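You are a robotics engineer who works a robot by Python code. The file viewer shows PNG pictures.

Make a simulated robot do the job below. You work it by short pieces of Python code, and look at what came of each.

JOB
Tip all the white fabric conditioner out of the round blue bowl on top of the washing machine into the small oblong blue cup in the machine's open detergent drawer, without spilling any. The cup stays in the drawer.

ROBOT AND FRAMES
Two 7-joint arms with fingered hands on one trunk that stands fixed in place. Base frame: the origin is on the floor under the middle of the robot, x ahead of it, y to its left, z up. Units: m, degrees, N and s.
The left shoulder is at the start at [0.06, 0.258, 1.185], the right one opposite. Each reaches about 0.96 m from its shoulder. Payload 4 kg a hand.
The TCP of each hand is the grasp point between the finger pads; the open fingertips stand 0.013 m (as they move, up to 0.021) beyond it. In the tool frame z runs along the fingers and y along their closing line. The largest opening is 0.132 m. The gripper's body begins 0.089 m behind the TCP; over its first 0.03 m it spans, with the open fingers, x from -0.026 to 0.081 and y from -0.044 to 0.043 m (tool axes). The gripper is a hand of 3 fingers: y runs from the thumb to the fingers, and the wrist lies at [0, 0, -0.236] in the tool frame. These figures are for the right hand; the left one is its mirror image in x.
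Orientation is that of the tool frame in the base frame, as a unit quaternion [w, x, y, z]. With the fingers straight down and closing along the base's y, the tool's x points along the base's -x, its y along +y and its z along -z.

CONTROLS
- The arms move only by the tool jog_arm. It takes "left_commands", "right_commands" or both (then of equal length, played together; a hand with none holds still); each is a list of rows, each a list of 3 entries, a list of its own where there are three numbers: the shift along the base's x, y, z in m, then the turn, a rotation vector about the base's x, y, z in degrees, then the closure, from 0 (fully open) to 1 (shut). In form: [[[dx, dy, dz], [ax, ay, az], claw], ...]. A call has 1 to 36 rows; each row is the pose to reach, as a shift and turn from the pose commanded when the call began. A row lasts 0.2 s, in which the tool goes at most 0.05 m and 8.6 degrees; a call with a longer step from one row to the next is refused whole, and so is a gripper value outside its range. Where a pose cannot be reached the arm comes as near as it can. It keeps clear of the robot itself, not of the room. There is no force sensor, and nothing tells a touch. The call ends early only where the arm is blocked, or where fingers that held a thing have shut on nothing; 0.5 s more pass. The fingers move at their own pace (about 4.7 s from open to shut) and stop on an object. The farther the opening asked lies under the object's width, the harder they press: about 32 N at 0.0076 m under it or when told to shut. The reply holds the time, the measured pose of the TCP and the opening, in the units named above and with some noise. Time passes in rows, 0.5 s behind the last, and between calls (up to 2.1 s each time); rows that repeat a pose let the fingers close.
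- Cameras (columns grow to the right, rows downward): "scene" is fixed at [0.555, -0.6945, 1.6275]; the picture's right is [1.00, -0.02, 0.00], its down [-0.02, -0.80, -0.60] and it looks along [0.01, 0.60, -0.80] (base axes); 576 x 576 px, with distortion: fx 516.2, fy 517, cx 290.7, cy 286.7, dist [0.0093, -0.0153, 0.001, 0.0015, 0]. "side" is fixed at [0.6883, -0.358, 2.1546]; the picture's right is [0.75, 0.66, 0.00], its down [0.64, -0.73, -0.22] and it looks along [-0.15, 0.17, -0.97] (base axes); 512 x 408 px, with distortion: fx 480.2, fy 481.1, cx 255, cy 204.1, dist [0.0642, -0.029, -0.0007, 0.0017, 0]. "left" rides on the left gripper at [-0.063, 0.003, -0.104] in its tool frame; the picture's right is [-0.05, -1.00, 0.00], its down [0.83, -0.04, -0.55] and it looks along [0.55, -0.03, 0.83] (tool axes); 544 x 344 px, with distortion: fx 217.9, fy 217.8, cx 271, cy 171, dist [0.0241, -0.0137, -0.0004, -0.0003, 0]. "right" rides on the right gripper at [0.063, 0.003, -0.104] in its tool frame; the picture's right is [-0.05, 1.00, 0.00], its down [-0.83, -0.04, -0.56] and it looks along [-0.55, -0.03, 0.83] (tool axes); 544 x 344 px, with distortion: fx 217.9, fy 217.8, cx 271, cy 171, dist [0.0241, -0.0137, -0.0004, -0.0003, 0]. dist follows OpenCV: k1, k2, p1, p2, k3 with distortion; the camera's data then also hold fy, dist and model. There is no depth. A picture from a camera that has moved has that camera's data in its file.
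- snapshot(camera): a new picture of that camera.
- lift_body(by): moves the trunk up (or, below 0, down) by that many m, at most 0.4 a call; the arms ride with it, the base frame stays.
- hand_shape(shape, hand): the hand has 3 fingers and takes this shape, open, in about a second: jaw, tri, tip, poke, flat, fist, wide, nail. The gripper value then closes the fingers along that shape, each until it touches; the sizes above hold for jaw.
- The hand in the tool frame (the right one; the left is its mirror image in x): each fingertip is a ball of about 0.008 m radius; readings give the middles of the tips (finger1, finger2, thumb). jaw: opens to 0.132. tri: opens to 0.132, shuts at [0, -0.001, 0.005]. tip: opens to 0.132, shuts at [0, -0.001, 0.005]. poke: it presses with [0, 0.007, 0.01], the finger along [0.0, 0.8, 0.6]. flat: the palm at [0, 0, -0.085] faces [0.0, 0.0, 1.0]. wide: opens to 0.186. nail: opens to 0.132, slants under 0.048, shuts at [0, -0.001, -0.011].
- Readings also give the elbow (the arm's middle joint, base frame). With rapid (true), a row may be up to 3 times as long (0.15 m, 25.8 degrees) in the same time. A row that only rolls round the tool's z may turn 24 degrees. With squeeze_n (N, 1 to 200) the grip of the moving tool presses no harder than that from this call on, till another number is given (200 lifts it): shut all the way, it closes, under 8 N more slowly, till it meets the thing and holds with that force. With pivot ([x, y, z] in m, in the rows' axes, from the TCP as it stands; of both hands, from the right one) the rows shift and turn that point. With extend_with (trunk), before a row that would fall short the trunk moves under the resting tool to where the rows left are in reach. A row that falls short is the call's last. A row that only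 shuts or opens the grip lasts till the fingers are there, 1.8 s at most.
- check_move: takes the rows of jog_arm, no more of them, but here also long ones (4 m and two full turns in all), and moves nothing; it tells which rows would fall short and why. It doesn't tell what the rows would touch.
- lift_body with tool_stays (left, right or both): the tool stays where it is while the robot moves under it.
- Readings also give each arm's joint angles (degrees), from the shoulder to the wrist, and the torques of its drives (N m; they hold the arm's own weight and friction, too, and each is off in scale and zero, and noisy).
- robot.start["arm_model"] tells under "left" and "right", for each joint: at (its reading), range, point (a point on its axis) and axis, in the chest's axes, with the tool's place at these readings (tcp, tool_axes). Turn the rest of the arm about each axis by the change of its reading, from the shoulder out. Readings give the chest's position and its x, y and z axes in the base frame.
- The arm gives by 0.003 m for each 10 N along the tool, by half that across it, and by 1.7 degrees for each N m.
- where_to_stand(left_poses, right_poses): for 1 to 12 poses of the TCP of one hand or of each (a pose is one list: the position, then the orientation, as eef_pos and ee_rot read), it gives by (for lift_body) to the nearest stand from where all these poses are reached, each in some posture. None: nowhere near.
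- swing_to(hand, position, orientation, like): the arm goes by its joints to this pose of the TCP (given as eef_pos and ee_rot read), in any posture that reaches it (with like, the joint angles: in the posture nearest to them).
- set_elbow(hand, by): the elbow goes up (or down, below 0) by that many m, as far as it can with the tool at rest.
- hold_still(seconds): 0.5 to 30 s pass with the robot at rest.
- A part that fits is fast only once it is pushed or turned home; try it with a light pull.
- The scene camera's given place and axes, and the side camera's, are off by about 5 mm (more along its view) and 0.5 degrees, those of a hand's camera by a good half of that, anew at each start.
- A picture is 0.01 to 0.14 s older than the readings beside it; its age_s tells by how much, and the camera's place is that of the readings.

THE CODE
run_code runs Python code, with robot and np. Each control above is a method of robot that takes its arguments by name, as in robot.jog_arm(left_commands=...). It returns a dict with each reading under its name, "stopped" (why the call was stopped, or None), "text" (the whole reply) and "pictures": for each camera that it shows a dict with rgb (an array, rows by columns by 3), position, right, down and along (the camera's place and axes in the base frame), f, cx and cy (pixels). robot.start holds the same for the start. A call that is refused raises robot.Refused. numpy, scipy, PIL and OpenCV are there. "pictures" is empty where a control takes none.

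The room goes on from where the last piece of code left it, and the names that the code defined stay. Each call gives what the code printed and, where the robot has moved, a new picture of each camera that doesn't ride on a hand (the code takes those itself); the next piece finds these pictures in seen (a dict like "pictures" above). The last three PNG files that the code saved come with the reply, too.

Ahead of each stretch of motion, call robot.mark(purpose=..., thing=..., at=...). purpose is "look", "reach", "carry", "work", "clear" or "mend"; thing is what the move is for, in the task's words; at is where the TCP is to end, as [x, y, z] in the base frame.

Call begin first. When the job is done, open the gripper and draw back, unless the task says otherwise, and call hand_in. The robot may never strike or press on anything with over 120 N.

Request:
begin()

```text
The code runs in /workdir/runs/start0.
clock: 0.0
left_eef_pos: [0.5632, 0.0365, 1.0695]
left_ee_rot: [0.0, -0.001, 1.0, 0.001]
left_finger_gap: 0.1318
left_shape: jaw
left_fingertips: [[-0.0115, 0.073, 0.0051], [0.0121, 0.0745, 0.0048], [-0.0006, -0.0745, 0.004]]
left_joint angles: [102.1, 21.5, -76.3, 77.4, -90.3, 105.2, -33.8]
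left_joint torques: [22.55, -0.09, 9.67, -0.31, 0.79, 0.0, 0.06]
left_elbow: [0.3881, 0.3567, 1.2116]
right_eef_pos: [0.5305, -0.4236, 1.0956]
right_ee_rot: [-0.001, -0.001, 1.0, 0.0]
right_finger_gap: 0.1318
right_shape: jaw
right_fingertips: [[0.0124, 0.0737, 0.0059], [-0.0121, 0.0736, 0.0048], [0.0002, -0.0749, 0.0045]]
right_joint angles: [89.6, 67.6, -56.0, 88.3, -94.7, 115.2, 108.6]
right_joint torques: [15.28, 3.03, 8.9, 0.86, 0.98, -0.14, -0.1]
right_elbow: [0.2134, -0.5627, 1.1785]
trunk travel left (down, up): [-0.219, 0.243]
chest position: [0.0256, -0.0017, 1.1901]
chest axes: [[0.9878, 0.0004, -0.1558], [-0.0002, 1.0, 0.0012], [0.1558, -0.0012, 0.9878]]
at 0 s; pictures: scene, side
```

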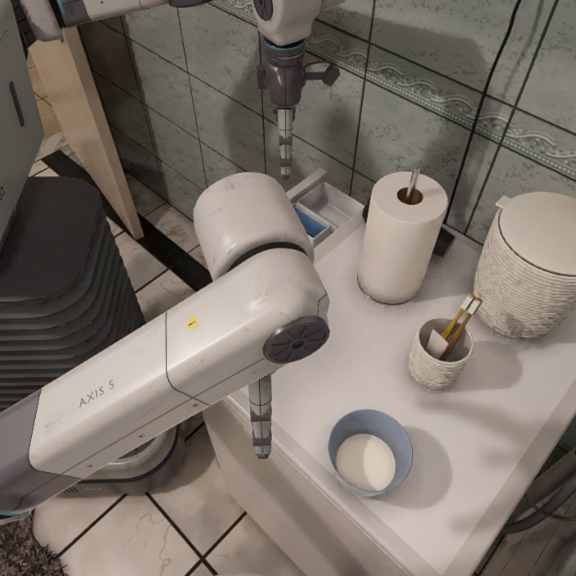

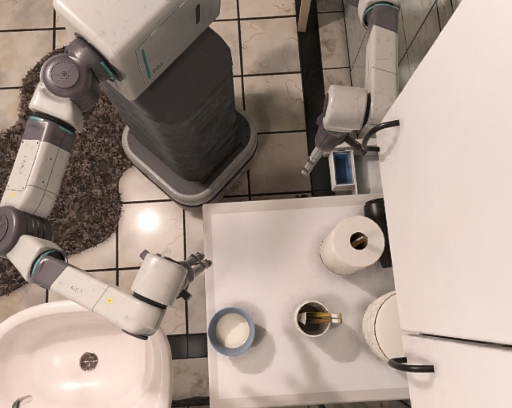

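```python
import cv2, json
from PIL import Image
print(robot.start.keys())
print(json.dumps(robot.start['arm_model'],default=str)[:3500])
P={}
for c in ['scene','side','left','right']:
    r=robot.snapshot(camera=c); P[c]=r['pictures'][c]
    print(c,{k:v for k,v in P[c].items() if k!='rgb'})
    Image.fromarray(P[c]['rgb']).save(f'{c}0.png')
def crop(p,box,s,name):
    im=Image.fromarray(p['rgb']).crop(box); im=im.resize((im.width*s,im.height*s),Image.BICUBIC); im.save(name)
crop(P['scene'],(0,0,576,576),2,'a.png')
crop(P['left'],(0,0,544,344),2,'b.png')
crop(P['right'],(0,0,544,344),2,'c.png')
```

```text
dict_keys(['stopped', 'text', 'clock', 'left_eef_pos', 'left_ee_rot', 'left_finger_gap', 'left_shape', 'left_fingertips', 'left_joint angles', 'left_joint torques', 'left_elbow', 'right_eef_pos', 'right_ee_rot', 'right_finger_gap', 'right_shape', 'right_fingertips', 'right_joint angles', 'right_joint torques', 'right_elbow', 'trunk travel left (down, up)', 'chest position', 'chest axes', 'pictures', 'arm_model'])
{"left": {"at": [102.11, 21.52, -76.28, 77.41, -90.31, 105.18, -33.77], "range": [[-66.0, 170.0], [-23.0, 147.0], [-147.0, 147.0], [2.0, 144.0], [-164.0, 164.0], [-115.0, 115.0], [-172.0, 172.0]], "point": [[0.0342, 0.1861, 0.0], [0.0343, 0.2596, -0.0001], [0.1268, 0.297, 0.0202], [0.3522, 0.3558, 0.0773], [0.4363, 0.2777, 0.1224], [0.5064, 0.0385, 0.2012], [0.5152, 0.0384, 0.1469]], "axis": [[-0.0002, -1.0, 0.0012], [-0.2145, 0.0012, 0.9767], [-0.9087, -0.3669, -0.1991], [0.2933, -0.2219, -0.9299], [-0.4879, 0.8017, -0.3452], [0.8206, 0.5561, 0.1319], [-0.1595, 0.0013, 0.9872]], "slides": [false, false, false, false, false, false, false], "tcp": [0.5441, 0.0382, -0.0321], "tool_axes": [[-0.9872, -0.0003, -0.1595], [-0.0001, 1.0, -0.0013], [0.1595, -0.0013,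 -0.9872]]}, "right": {"at": [89.61, 67.56, -56.05, 88.32, -94.71, 115.22, 108.63], "range": [[-66.0, 170.0], [-23.0, 147.0], [-147.0, 147.0], [2.0, 144.0], [-164.0, 164.0], [-115.0, 115.0], [-172.0, 172.0]], "point": [[0.0342, -0.1832, 0.0005], [0.0342, -0.2567, 0.0005], [0.073, -0.3509, 0.0006], [0.188, -0.5607, 0.0182], [0.2921, -0.5555, 0.084], [0.4687, -0.4204, 0.2214], [0.4774, -0.4205, 0.1671]], "axis": [[-0.0002, -1.0, 0.0012], [-0.0021, -0.0012, -1.0], [0.3816, -0.9243, 0.0003], [-0.5145, -0.2121, 0.8308], [0.7787, 0.29, 0.5563], [-0.3155, 0.9475, -0.0523], [0.1588, -0.0016, -0.9873]], "slides": [false, false, false, false, false, false, false], "tcp": [0.5062, -0.4208, -0.0119], "tool_axes": [[-0.9873, -0.0003, -0.1588], [0.0, 1.0, -0.0017], [0.1588, -0.0016, -0.9873]]}}
scene {'position': array([ 0.555 , -0.6945,  1.6275]), 'right': array([ 0.9997, -0.0225,  0.    ]), 'down': array([-0.0179, -0.7963, -0.6046]), 'along': array([ 0.0136,  0.6044, -0.7965]), 'f': 516.2, 'cx': 290.7, 'cy': 286.7, 'fy': 517.0, 'dist': array([ 0.0093, -0.0153,  0.001 ,  0.0015,  0.    ]), 'model': 'radial', 'age_s': 0.03}
side {'position': array([ 0.6883, -0.358 ,  2.1546]), 'right': array([0.7507, 0.6607, 0.    ]), 'down': array([ 0.6439, -0.7316, -0.2242]), 'along': array([-0.1481,  0.1683, -0.9745]), 'f': 480.2, 'cx': 255.0, 'cy': 204.1, 'fy': 481.1, 'dist': array([ 0.0642, -0.029 , -0.0007,  0.0017,  0.    ]), 'model': 'radial', 'age_s': 0.025}
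left {'position': array([0.6268, 0.0381, 1.1747]), 'right': array([ 0.0499, -0.9987, -0.0015]), 'down': array([-0.8303, -0.0423,  0.5557]), 'along': array([-0.5551, -0.0265, -0.8314]), 'f': 217.9, 'cx': 271.0, 'cy': 171.0, 'fy': 217.8, 'dist': array([ 0.0241, -0.0137, -0.0004, -0.0003,  0.    ]), 'model': 'radial', 'age_s': 0.053}
right {'position': array([ 0.4685, -0.4204,  1.1998]), 'right': array([4.990e-02, 9.988e-01, 7.000e-04]), 'down': array([ 0.8321, -0.0419,  0.553 ]), 'along': array([ 0.5524, -0.027 , -0.8331]), 'f': 217.9, 'cx': 271.0, 'cy': 171.0, 'fy': 217.8, 'dist': array([ 0.0241, -0.0137, -0.0004, -0.0003,  0.    ]), 'model': 'radial', 'age_s': 0.052}
at 0 s; pictures: a.png, b.png, c.png
```

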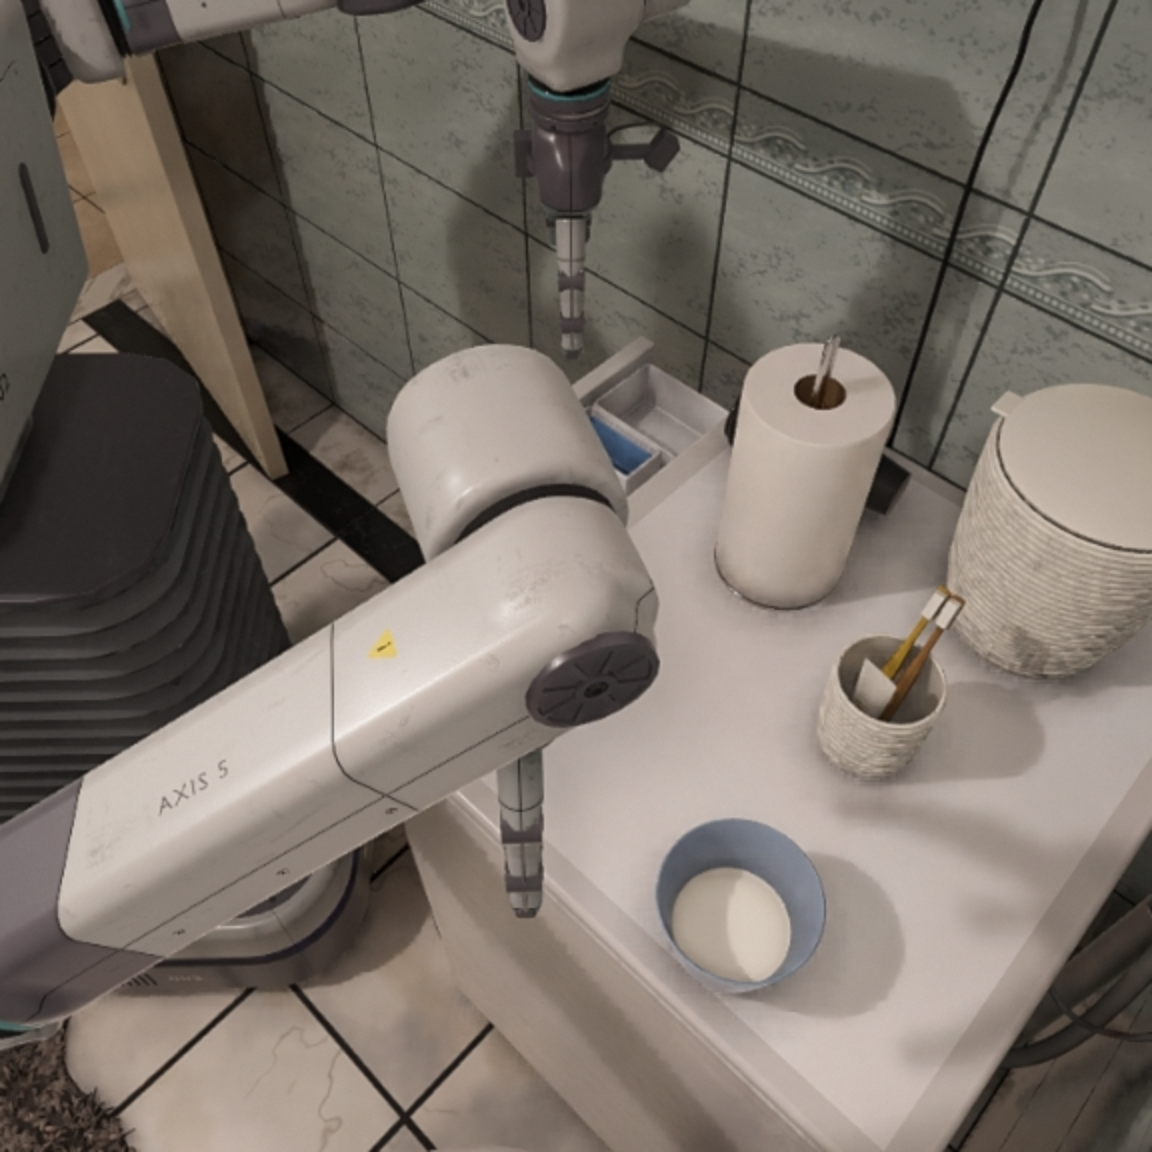

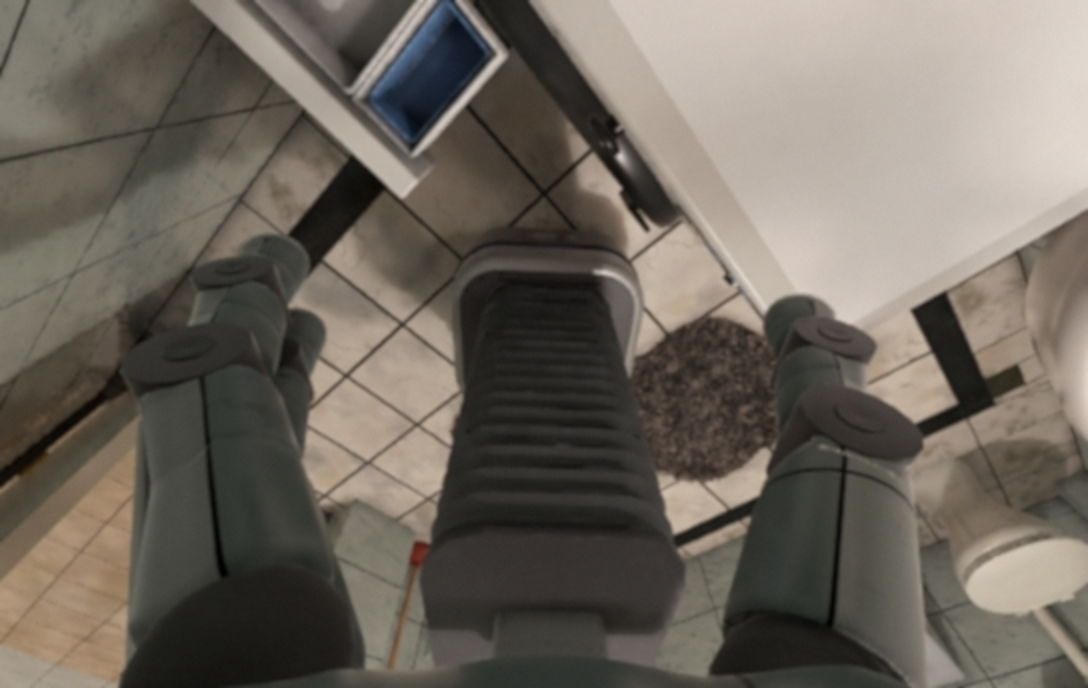

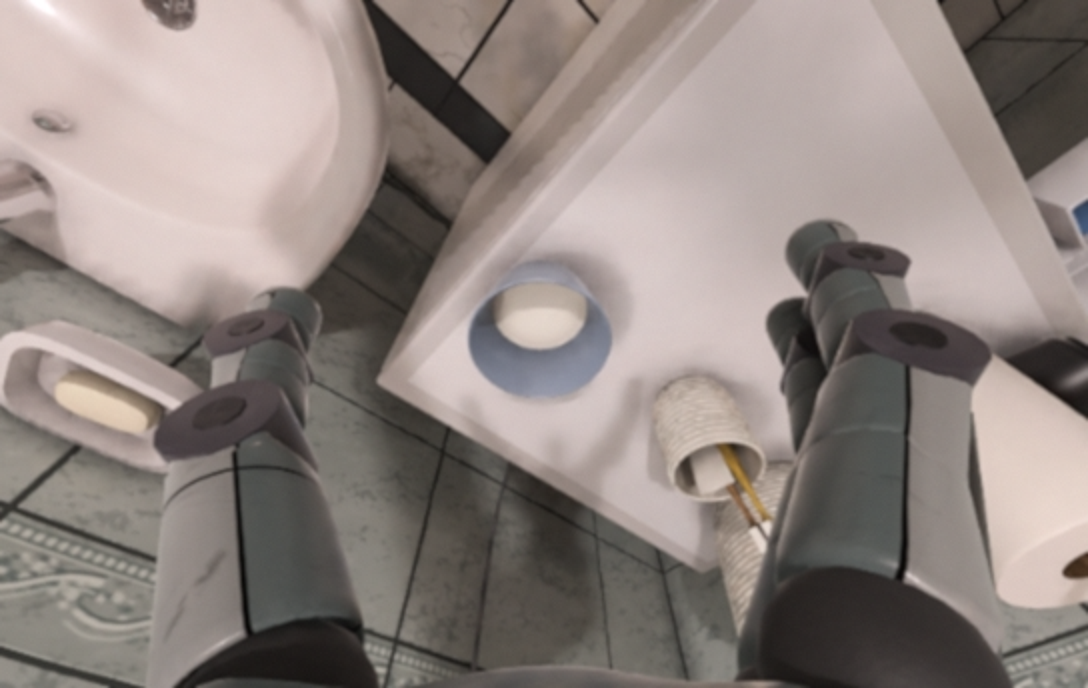

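```python
crop(P['side'],(180,100,440,400),4,'a.png')
crop(P['side'],(310,130,410,210),10,'b.png')
crop(P['left'],(100,0,300,120),6,'c.png')
```

```text
at 0 s; pictures: a.png, b.png, c.png
```

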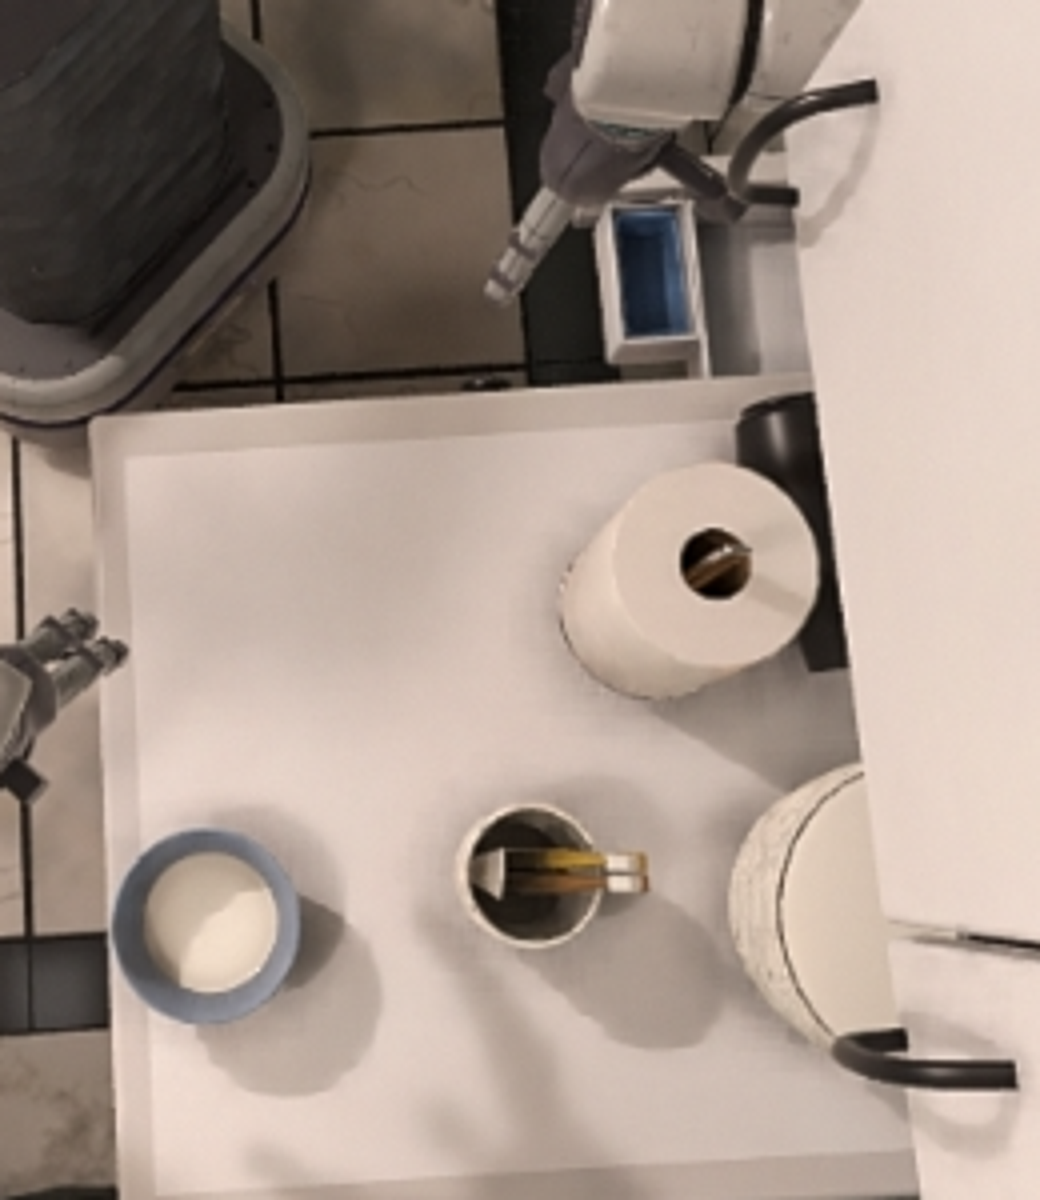

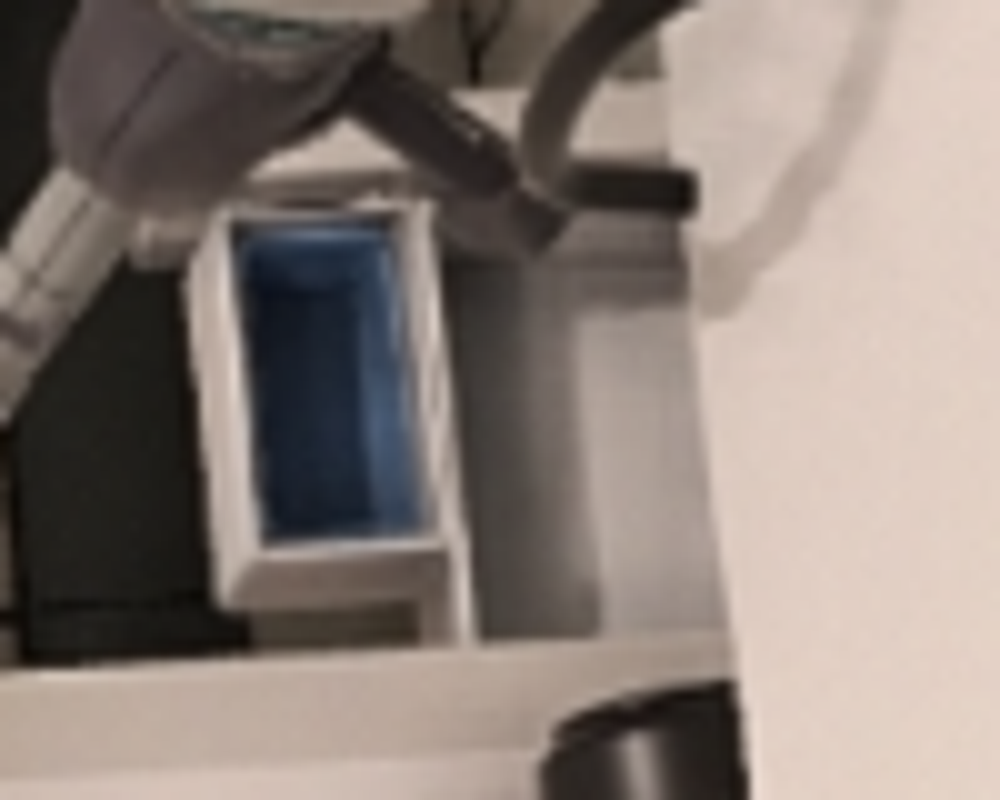

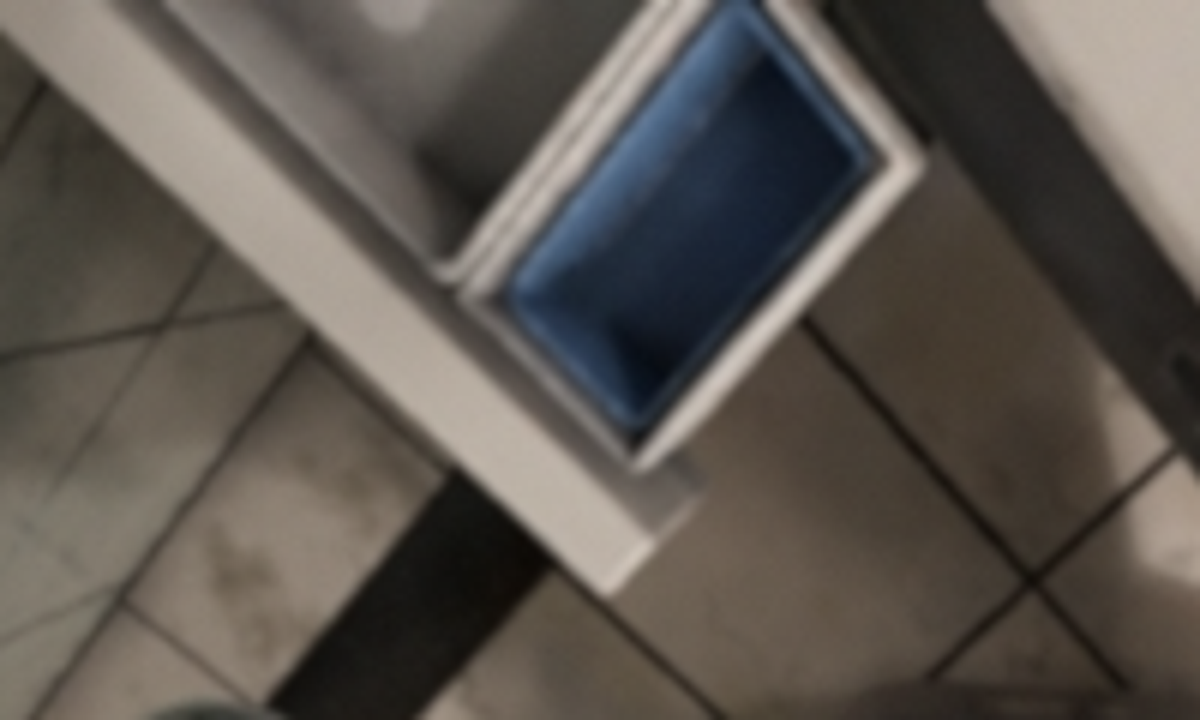

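```python
crop(P['side'],(195,295,275,375),10,'a.png')
crop(P['scene'],(315,395,435,515),8,'b.png')
crop(P['right'],(220,115,320,215),10,'c.png')
```

```text
at 0 s; pictures: a.png, b.png, c.png
```

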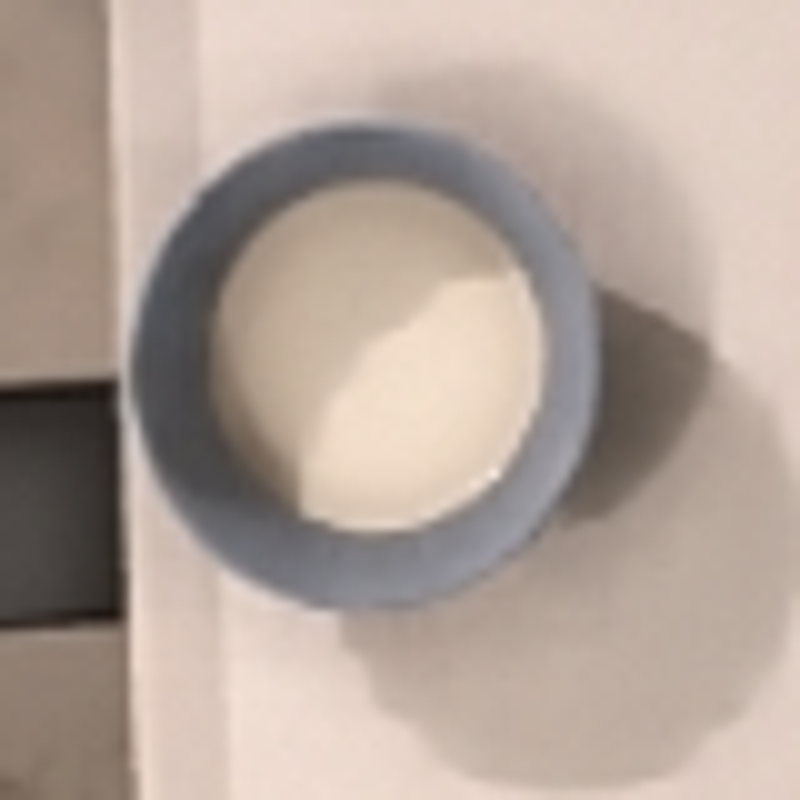

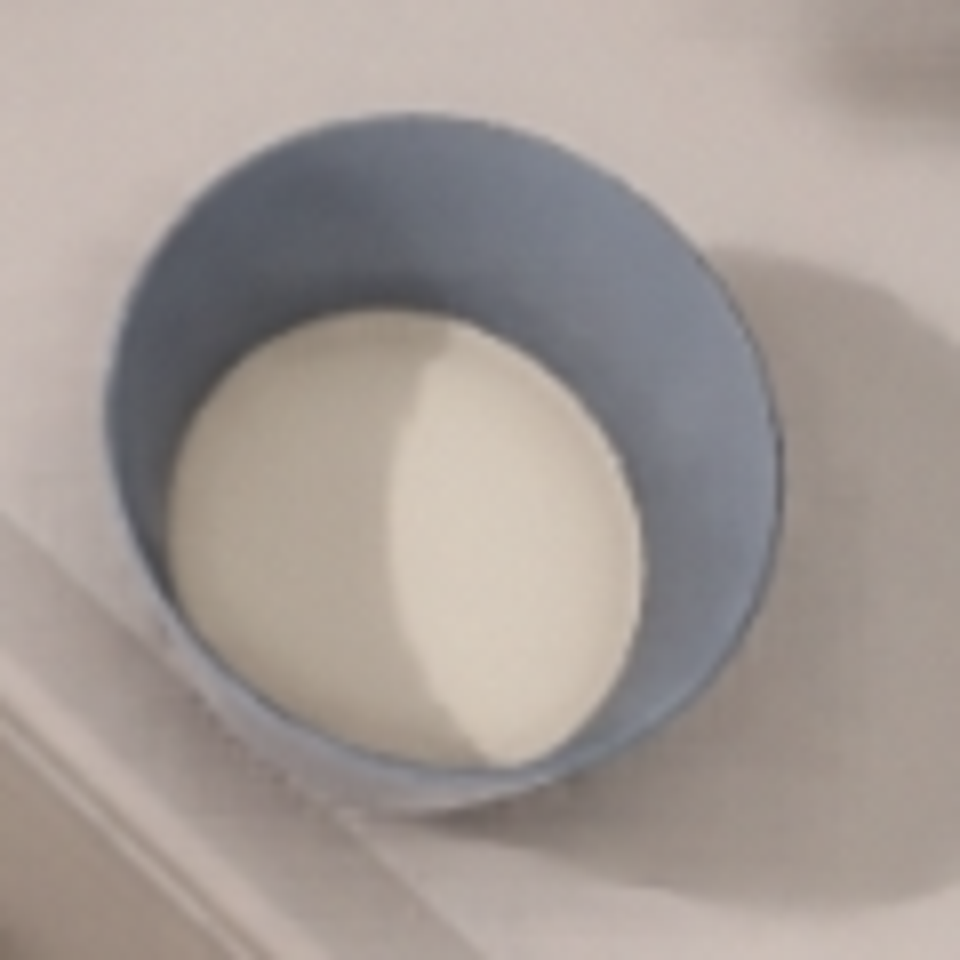

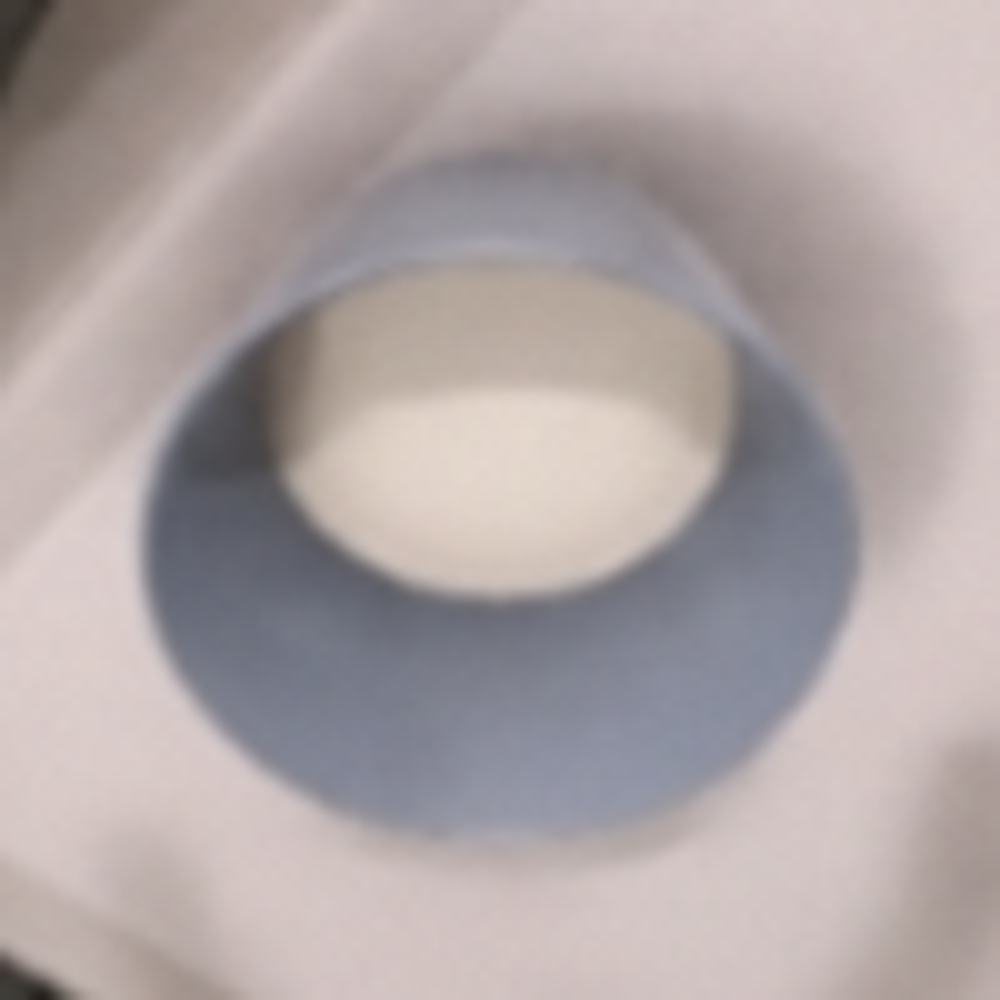

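```python
from scipy.optimize import least_squares
from scipy.spatial.transform import Rotation as Rot
def K(p): return np.array([[p['f'],0,p['cx']],[0,p.get('fy',p['f']),p['cy']],[0,0,1.]])
def Rc(p): return np.array([p['right'],p['down'],p['along']])
def ray(p,uv):
    n=cv2.undistortPoints(np.array(uv,float).reshape(-1,1,2),K(p),np.array(p['dist'])).reshape(-1,2)
    d=np.c_[n,np.ones(len(n))]@Rc(p); return (d/np.linalg.norm(d,axis=1,keepdims=True)).squeeze()
def proj(p,X):
    Xc=(np.array(X,float).reshape(-1,3)-p['position'])@Rc(p).T
    return cv2.projectPoints(Xc,np.zeros(3),np.zeros(3),K(p),np.array(p['dist']))[0].reshape(-1,2).squeeze()
def onz(p,uv,z):
    d=np.atleast_2d(ray(p,uv)); t=(z-p['position'][2])/d[:,2]; return (p['position']+d*t[:,None]).squeeze()
def tri(obs):
    A=np.zeros((3,3));b=np.zeros(3)
    for p,uv in obs:
        d=ray(p,uv);M=np.eye(3)-np.outer(d,d);A+=M;b+=M@p['position']
    X=np.linalg.solve(A,b)
    return X,[np.round(proj(p,X)-uv,1) for p,uv in obs]
def cp(pts,x0,y0,s): return np.array(pts,float)/s+[x0-.5,y0-.5]
np.set_printoptions(precision=4,suppress=True,linewidth=150)
rim={'side':cp([(365,120),(130,365),(370,610),(602,365),(200,190),(530,190),(205,540),(535,535)],195,295,10),
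'scene':cp([(420,112),(104,410),(785,470),(480,783),(200,200),(650,210),(700,700),(170,620),(300,740),(300,135),(750,330)],315,395,8),
'right':cp([(500,243),(140,550),(862,550),(500,842),(250,335),(750,335),(240,750),(760,750)],220,115,10)}
liq={'side':cp([(380,180),(210,355),(547,355),(380,533),(260,232),(500,232),(260,478),(497,480)],195,295,10),
'scene':cp([(380,308),(168,520),(644,560),(230,370),(560,385),(600,700),(620,470)],315,395,8),
'right':cp([(500,600),(265,400),(738,400),(330,530),(670,540)],220,115,10)}
def fitc(o,x0):
    def f(x):
        return np.concatenate([np.linalg.norm(onz(P[c],o[c],x[2])[:,:2]-x[:2],axis=1)-x[3] for c in o])
    s=least_squares(f,x0);return s.x,np.abs(s.fun).max()
print(fitc(rim,[.7,-.43,.92,.06]));print(fitc(liq,[.7,-.43,.88,.04]))
for ks in [('side','scene'),('side','right'),('scene','right')]:
    print(ks,fitc({k:rim[k] for k in ks},[.7,-.43,.92,.06]))
# cup holder corners
print('holder outer near-right',tri([(P['side'],cp((250,556),310,130,10)),(P['left'],cp((925,162),100,0,6))]))
print('holder outer front-right',tri([(P['side'],cp((218,210),310,130,10)),(P['left'],cp((637,472),100,0,6))]))
print('holder outer front-left',tri([(P['side'],cp((412,205),310,130,10)),(P['left'],cp((458,295),100,0,6))]))
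for a,b in [((265,540),(872,160)),((240,230),(632,432)),((390,226),(508,297)),((422,535),(742,-12))]:
    print('cup',tri([(P['side'],cp(a,310,130,10)),(P['left'],cp(b,100,0,6))]))
print('washer corner',tri([(P['side'],cp((90,420),180,100,4)),(P['left'],cp((835,350),0,0,2))]))
print('washer back inner corner',tri([(P['scene'],cp((886,1150),0,0,2)),(P['right'],cp((410,381),0,0,2)),(P['side'],cp((157,1195),180,100,4))]))
crop(P['scene'],(270,155,390,275),8,'a.png')
crop(P['right'],(444,50,544,200),7,'b.png')
crop(P['side'],(0,0,512,408),2,'c.png')
```

```text
(array([ 0.672 , -0.4309,  0.8941,  0.0602]), np.float64(0.006499483096800353))
(array([ 0.6717, -0.4299,  0.837 ,  0.045 ]), np.float64(0.005104511951935904))
('side', 'scene') (array([ 0.6723, -0.429 ,  0.8883,  0.0606]), np.float64(0.005262889691264219))
('side', 'right') (array([ 0.6682, -0.4294,  0.9003,  0.0591]), np.float64(0.00392689873727204))
('scene', 'right') (array([ 0.6748, -0.4322,  0.8913,  0.0609]), np.float64(0.0014178502724573466))
holder outer near-right (array([0.6219, 0.0606, 0.8351]), [array([0.4, 0.2]), array([0.2, 1.2])])
holder outer front-right (array([0.5487, 0.1405, 0.8089]), [array([0.1, 1.5]), array([-1.8,  2.1])])
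holder outer front-left (array([0.5944, 0.1537, 0.8742]), [array([0.1, 1.1]), array([-1.7,  2. ])])
cup (array([0.6212, 0.0741, 0.8133]), [array([0.5, 0.2]), array([0.2, 1.3])])
cup (array([0.5577, 0.1406, 0.8079]), [array([0.3, 1.5]), array([-1.6,  2.4])])
cup (array([0.5983, 0.1265, 0.9225]), [array([0.5, 1.2]), array([-1.2,  3.6])])
cup (array([0.6521, 0.1004, 0.8243]), [array([-0.3, -0.1]), array([-0.5, -0.9])])
washer corner (array([ 0.3939, -0.2373,  0.8431]), [array([2.4, 5.4]), array([-5.5,  7.5])])
washer back inner corner (array([ 0.7598, -0.5799,  0.8246]), [array([-4.4, -3. ]), array([ 0.2, -0. ]), array([0.3, 2.8])])
at 0 s; pictures: a.png, b.png, c.png
```

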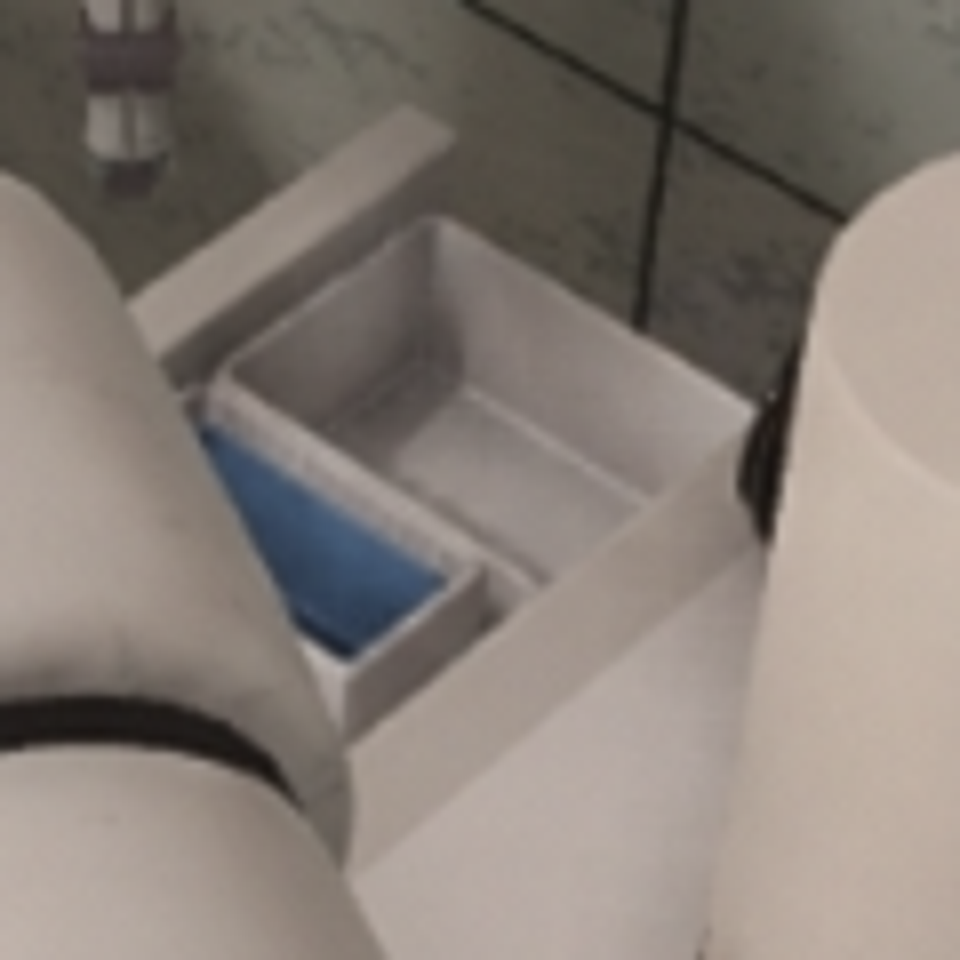

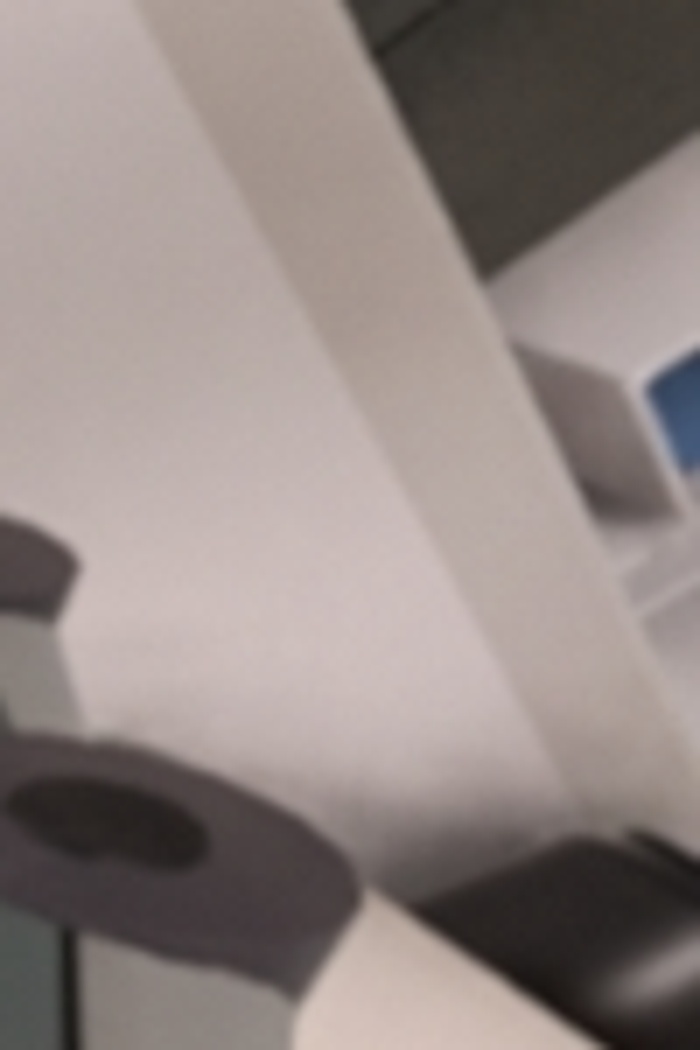

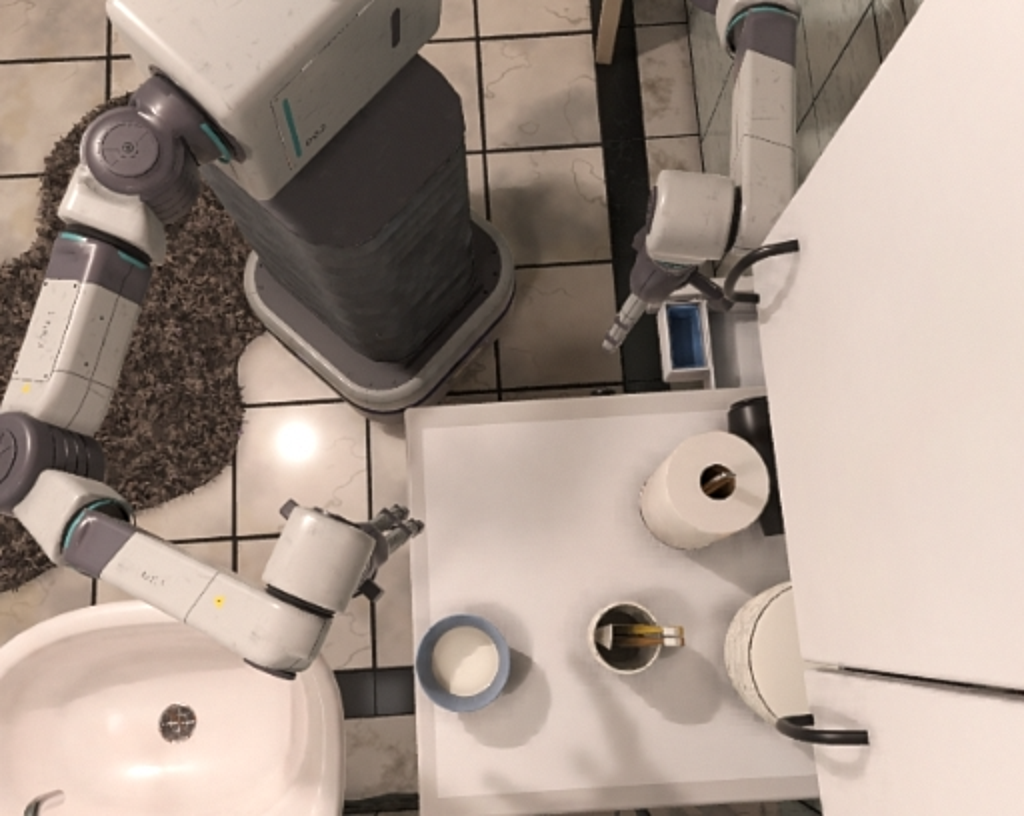

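```python
S=lambda *a:(P['side'],cp(a,310,130,10)); L=lambda *a:(P['left'],cp(a,100,0,6)); C=lambda *a:(P['scene'],cp(a,270,155,8)); Rr=lambda *a:(P['right'],cp(a,444,50,7))
print('holder near-right outer',tri([S(250,556),L(925,162),C(345,683),Rr(622,380)]))
print('holder near-left outer',tri([S(443,550),C(484,565),Rr(682,520)]))
print('holder near-right inner',tri([S(262,543),L(890,162),C(347,662),Rr(643,385)]))
print('holder front-left outer',tri([S(412,205),L(458,295),C(205,385)]))
print('big front-right outer',tri([S(432,200),L(437,275),C(218,365)]))
for z in [.80,.81,.82,.83]:
    print(z)
    print(' left holder',onz(P['left'],cp([(925,162),(637,472),(458,295)],100,0,6),z)[:,:2].ravel())
    print(' side holder',onz(P['side'],cp([(250,556),(218,210),(412,205),(443,550)],310,130,10),z)[:,:2].ravel())
    print(' left cup',onz(P['left'],cp([(872,160),(632,432),(508,297),(742,-12)],100,0,6),z)[:,:2].ravel())
    print(' left panel',onz(P['left'],cp([(605,597),(655,540),(0,28),(105,0)],100,0,6),z+.01)[:,:2].ravel())
    print(' scene panel',onz(P['scene'],cp([(128,303),(160,360),(408,103),(460,133)],270,155,8),z+.01)[:,:2].ravel())
print('roll top',tri([(P['side'],cp((716,565),180,100,4)),(P['scene'],cp((819,392),0,0,2))]))
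print('roll pin',tri([(P['side'],cp((738,552),180,100,4)),(P['scene'],cp((833,338),0,0,2))]))
print('brush cup rim',tri([(P['side'],cp((533,875),180,100,4)),(P['scene'],cp((890,682),0,0,2))]))
print('brush top',tri([(P['side'],cp((648,882),180,100,4)),(P['scene'],cp((958,597),0,0,2))]))
print('back outer corner',tri([(P['right'],cp((377,381),0,0,2)),(P['side'],cp((421,830),0,0,2))]))
```

```text
holder near-right outer (array([0.6194, 0.0695, 0.7868]), [array([-1. ,  1.8]), array([-3.7,  2.4]), array([-0.4,  0.6]), array([0.9, 1.9])])
holder near-left outer (array([0.6605, 0.1165, 0.7819]), [array([0.4, 0.1]), array([-0.6,  1. ]), array([1.2, 0.4])])
holder near-right inner (array([0.62  , 0.0766, 0.7866]), [array([-0.5,  1.5]), array([-2.7,  1.6]), array([-0.6,  0.9]), array([1.3, 1.3])])
holder front-left outer (array([0.5862, 0.1872, 0.7883]), [array([-0.6,  0.9]), array([-2.2,  1.1]), array([0.5, 0.1])])
big front-right outer (array([0.5903, 0.1901, 0.7933]), [array([-0.6,  1. ]), array([-2.4,  1.5]), array([0.6, 0.1])])
0.8
 left holder [0.6227 0.0631 0.5501 0.1396 0.5891 0.1791]
 side holder [0.6188 0.0715 0.5446 0.1472 0.5866 0.186  0.6597 0.1098]
 left cup [0.6225 0.0757 0.5599 0.1398 0.5893 0.1668 0.6529 0.1041]
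 left panel [0.5195 0.1495 0.5353 0.1342 0.637  0.2664 0.6431 0.2415]
 scene panel [0.563  0.199  0.5718 0.1751 0.6488 0.2847 0.6635 0.2707]
0.81
 left holder [0.6229 0.0625 0.5522 0.1369 0.5901 0.1754]
 side holder [0.6194 0.0683 0.5457 0.1435 0.5874 0.182  0.6599 0.1063]
 left cup [0.6226 0.0747 0.5617 0.1371 0.5903 0.1634 0.6522 0.1023]
 left panel [0.5225 0.1464 0.5379 0.1315 0.6367 0.2601 0.6426 0.2359]
 scene panel [0.5629 0.1881 0.5716 0.1645 0.6476 0.2727 0.6622 0.2589]
0.82
 left holder [0.623  0.0618 0.5542 0.1342 0.5911 0.1716]
 side holder [0.6199 0.0652 0.5467 0.1397 0.5881 0.178  0.6602 0.1029]
 left cup [0.6227 0.0737 0.5635 0.1344 0.5913 0.1599 0.6515 0.1006]
 left panel [0.5254 0.1434 0.5404 0.1289 0.6365 0.2538 0.6422 0.2303]
 scene panel [0.5628 0.1771 0.5714 0.1539 0.6465 0.2608 0.6609 0.2471]
0.83
 left holder [0.6231 0.0611 0.5562 0.1315 0.5921 0.1678]
 side holder [0.6204 0.062  0.5478 0.136  0.5889 0.174  0.6604 0.0994]
 left cup [0.6228 0.0727 0.5653 0.1316 0.5923 0.1565 0.6508 0.0988]
 left panel [0.5284 0.1403 0.5429 0.1263 0.6362 0.2476 0.6417 0.2247]
 scene panel [0.5627 0.1662 0.5712 0.1432 0.6453 0.2488 0.6596 0.2353]
roll top (array([ 0.7588, -0.0751,  1.0503]), [array([0.4, 0.6]), array([-1. , -0.2])])
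roll pin (array([ 0.7595, -0.0758,  1.1063]), [array([0.4, 0.5]), array([-0.9, -0.2])])
brush cup rim (array([ 0.8044, -0.2706,  0.9233]), [array([0.7, 1.6]), array([-2.6, -0.9])])
brush top (array([ 0.8511, -0.2328,  0.9837]), [array([0.6, 1.3]), array([-2.1, -0.6])])
back outer corner (array([ 0.7641, -0.6202,  0.8167]), [array([0., 0.]), array([-0. ,  0.1])])
at 0 s; pictures: none, as the robot has not moved
```

```python
AM=robot.start['arm_model']
def fk(side,q,st=None):
    st=st or robot.start
    m=AM[side]; R=np.eye(3); t=np.zeros(3); pts=[];axs=[]
    for i in range(7):
        p=R@np.array(m['point'][i])+t; a=R@np.array(m['axis'][i]); a/=np.linalg.norm(a)
        pts.append(p);axs.append(a)
        Ri=Rot.from_rotvec(a*np.radians(q[i]-m['at'][i])).as_matrix()
        R=Ri@R; t=Ri@(t-p)+p
    tcp=R@np.array(m['tcp'])+t; Rt=R@np.array(m['tool_axes']).T
    Cc=np.array(st['chest axes']).T; c=np.array(st['chest position'])
    return Cc@tcp+c, Cc@Rt, np.array(pts)@Cc.T+c, np.array(axs)@Cc.T
for s in ['left','right']:
    o=fk(s,robot.start[s+'_joint angles']); print(s,*o,sep='\n')
# draw joints
def draw(p,pts,s=2,box=None,col=(255,0,0),im=None,line=False,r=3):
    box=box or (0,0,p['rgb'].shape[1],p['rgb'].shape[0])
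    if im is None:
        im=Image.fromarray(p['rgb']).crop(box); im=np.array(im.resize((im.width*s,im.height*s),Image.BICUBIC))
    uv=(np.atleast_2d(proj(p,pts))+.5-box[:2])*s
    if line: cv2.polylines(im,[np.round(uv*16).astype(np.int32)],False,col,1,cv2.LINE_AA,4)
    else:
        for a in uv: cv2.circle(im,tuple(int(round(x)) for x in a),r,col,-1)
    return im
for c,n in [('side','a.png'),('scene','b.png')]:
    im=None
    for s in ['left','right']:
        tcp,Rt,pts,axs=fk(s,robot.start[s+'_joint angles'])
        im=draw(P[c],np.r_[pts,[tcp]],im=im)
        im=draw(P[c],[pts[5]+axs[5]*k for k in (.05,.1,.15)],im=im,col=(0,255,0))
        im=draw(P[c],[pts[5]-axs[5]*k for k in (.05,.1,.15)],im=im,col=(0,0,255))
        im=draw(P[c],np.array(robot.start[s+'_fingertips'])@Rt.T+tcp,im=im,col=(255,255,0),r=2)
    Image.fromarray(im).save(n)
for z in [.81,.82,.83]:
    print(z,'front edge side',onz(P['side'],cp([(90,420),(805,375)],180,100,4),z)[:,:2].ravel(),'left',onz(P['left'],cp([(532,0),(760,295)],0,0,2),z)[:,:2].ravel(),'right',onz(P['right'],cp([(940,0),(1085,320)],0,0,2),z)[:,:2].ravel(),'scene',onz(P['scene'],cp([(350,745),(750,415)],270,155,8),z)[:,:2].ravel())
for z in [.75,.8,.85]:
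    print(z,'sink side',onz(P['side'],cp([(0,645),(110,603),(250,615),(325,660),(343,740)],0,0,2),z)[:,:2].ravel())
    print(z,'sink right',onz(P['right'],cp([(362,0),(387,90),(380,180),(310,290)],0,0,2),z)[:,:2].ravel())
print('wall foot side',onz(P['side'],cp([(690,50),(703,165)],0,0,2),0))
print('wall foot scene',onz(P['scene'],cp([(330,400),(385,445)],0,0,2),0))
print('door foot',onz(P['side'],cp([(604,62)],0,0,2),0),onz(P['scene'],cp([(278,476)],0,0,2),0))
```

```text
left
[0.5579 0.0367 1.0735]
[[-1.      0.0002  0.0031]
 [ 0.0002  1.      0.0005]
 [-0.0031  0.0004 -1.    ]]
[[0.0593 0.1844 1.185 ]
 [0.0594 0.2579 1.185 ]
 [0.154  0.2953 1.1906]
 [0.3855 0.354  1.2119]
 [0.4756 0.2759 1.2432]
 [0.5572 0.0366 1.3098]
 [0.5574 0.0366 1.2548]]
[[ 0.0002 -1.      0.    ]
 [-0.0595 -0.0001  0.9982]
 [-0.9287 -0.3667 -0.0554]
 [ 0.1445 -0.2204 -0.9646]
 [-0.5359  0.8021 -0.2636]
 [ 0.8311  0.5561  0.0028]
 [-0.0031 -0.0005  1.    ]]
right
[ 0.5239 -0.4226  1.0992]
[[-1.     -0.      0.0039]
 [-0.      1.      0.0003]
 [-0.0039  0.0001 -1.    ]]
[[ 0.0595 -0.1849  1.185 ]
 [ 0.0595 -0.2584  1.185 ]
 [ 0.0978 -0.3526  1.1789]
 [ 0.214  -0.5625  1.1781]
 [ 0.3271 -0.5574  1.227 ]
 [ 0.523  -0.4227  1.3355]
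 [ 0.5232 -0.4227  1.2805]]
[[ 0.0002 -1.      0.    ]
 [-0.158  -0.     -0.9874]
 [ 0.3765 -0.9244 -0.0602]
 [-0.3795 -0.2132  0.9003]
 [ 0.8559  0.2886  0.4291]
 [-0.3191  0.9477 -0.0011]
 [ 0.0039  0.0003 -1.    ]]
0.81 front edge side [ 0.3705 -0.2273  0.734   0.1368] left [ 0.6529  0.0471  0.4473 -0.1729] right [ 0.4522 -0.1399  0.727   0.1288] scene [0.6188 0.0281 0.7374 0.149 ]
0.82 front edge side [ 0.3728 -0.2282  0.7337  0.1331] left [ 0.6522  0.0469  0.4523 -0.1671] right [ 0.4526 -0.1471  0.7204  0.1147] scene [0.618  0.0192 0.7352 0.1387]
0.83 front edge side [ 0.3752 -0.2292  0.7334  0.1294] left [ 0.6515  0.0466  0.4572 -0.1614] right [ 0.453  -0.1543  0.7137  0.1006] scene [0.6173 0.0104 0.7329 0.1284]
0.75 sink side [ 0.161  -0.8423  0.2334 -0.7037  0.3941 -0.586   0.5171 -0.5604  0.6096 -0.6202]
0.75 sink right [ 0.4273 -0.5643  0.4903 -0.5599  0.5657 -0.5861  0.681  -0.6964]
0.8 sink side [ 0.1797 -0.8251  0.2496 -0.6914  0.4046 -0.5779  0.5232 -0.5532  0.6124 -0.6109]
0.8 sink right [ 0.4319 -0.5483  0.4879 -0.5444  0.5549 -0.5676  0.6574 -0.6658]
0.85 sink side [ 0.1985 -0.8078  0.2658 -0.6791  0.4151 -0.5698  0.5293 -0.546   0.6152 -0.6016]
0.85 sink right [ 0.4365 -0.5323  0.4854 -0.5289  0.5441 -0.5492  0.6338 -0.6351]
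wall foot side [[0.0901 0.9947 0.    ]
 [0.3094 0.777  0.    ]]
wall foot scene [[0.0206 1.0499 0.    ]
 [0.1588 0.9051 0.    ]]
door foot [-0.0499  0.8299  0.    ] [-0.0611  0.8185 -0.    ]
at 0 s; pictures: a.png, b.png
```

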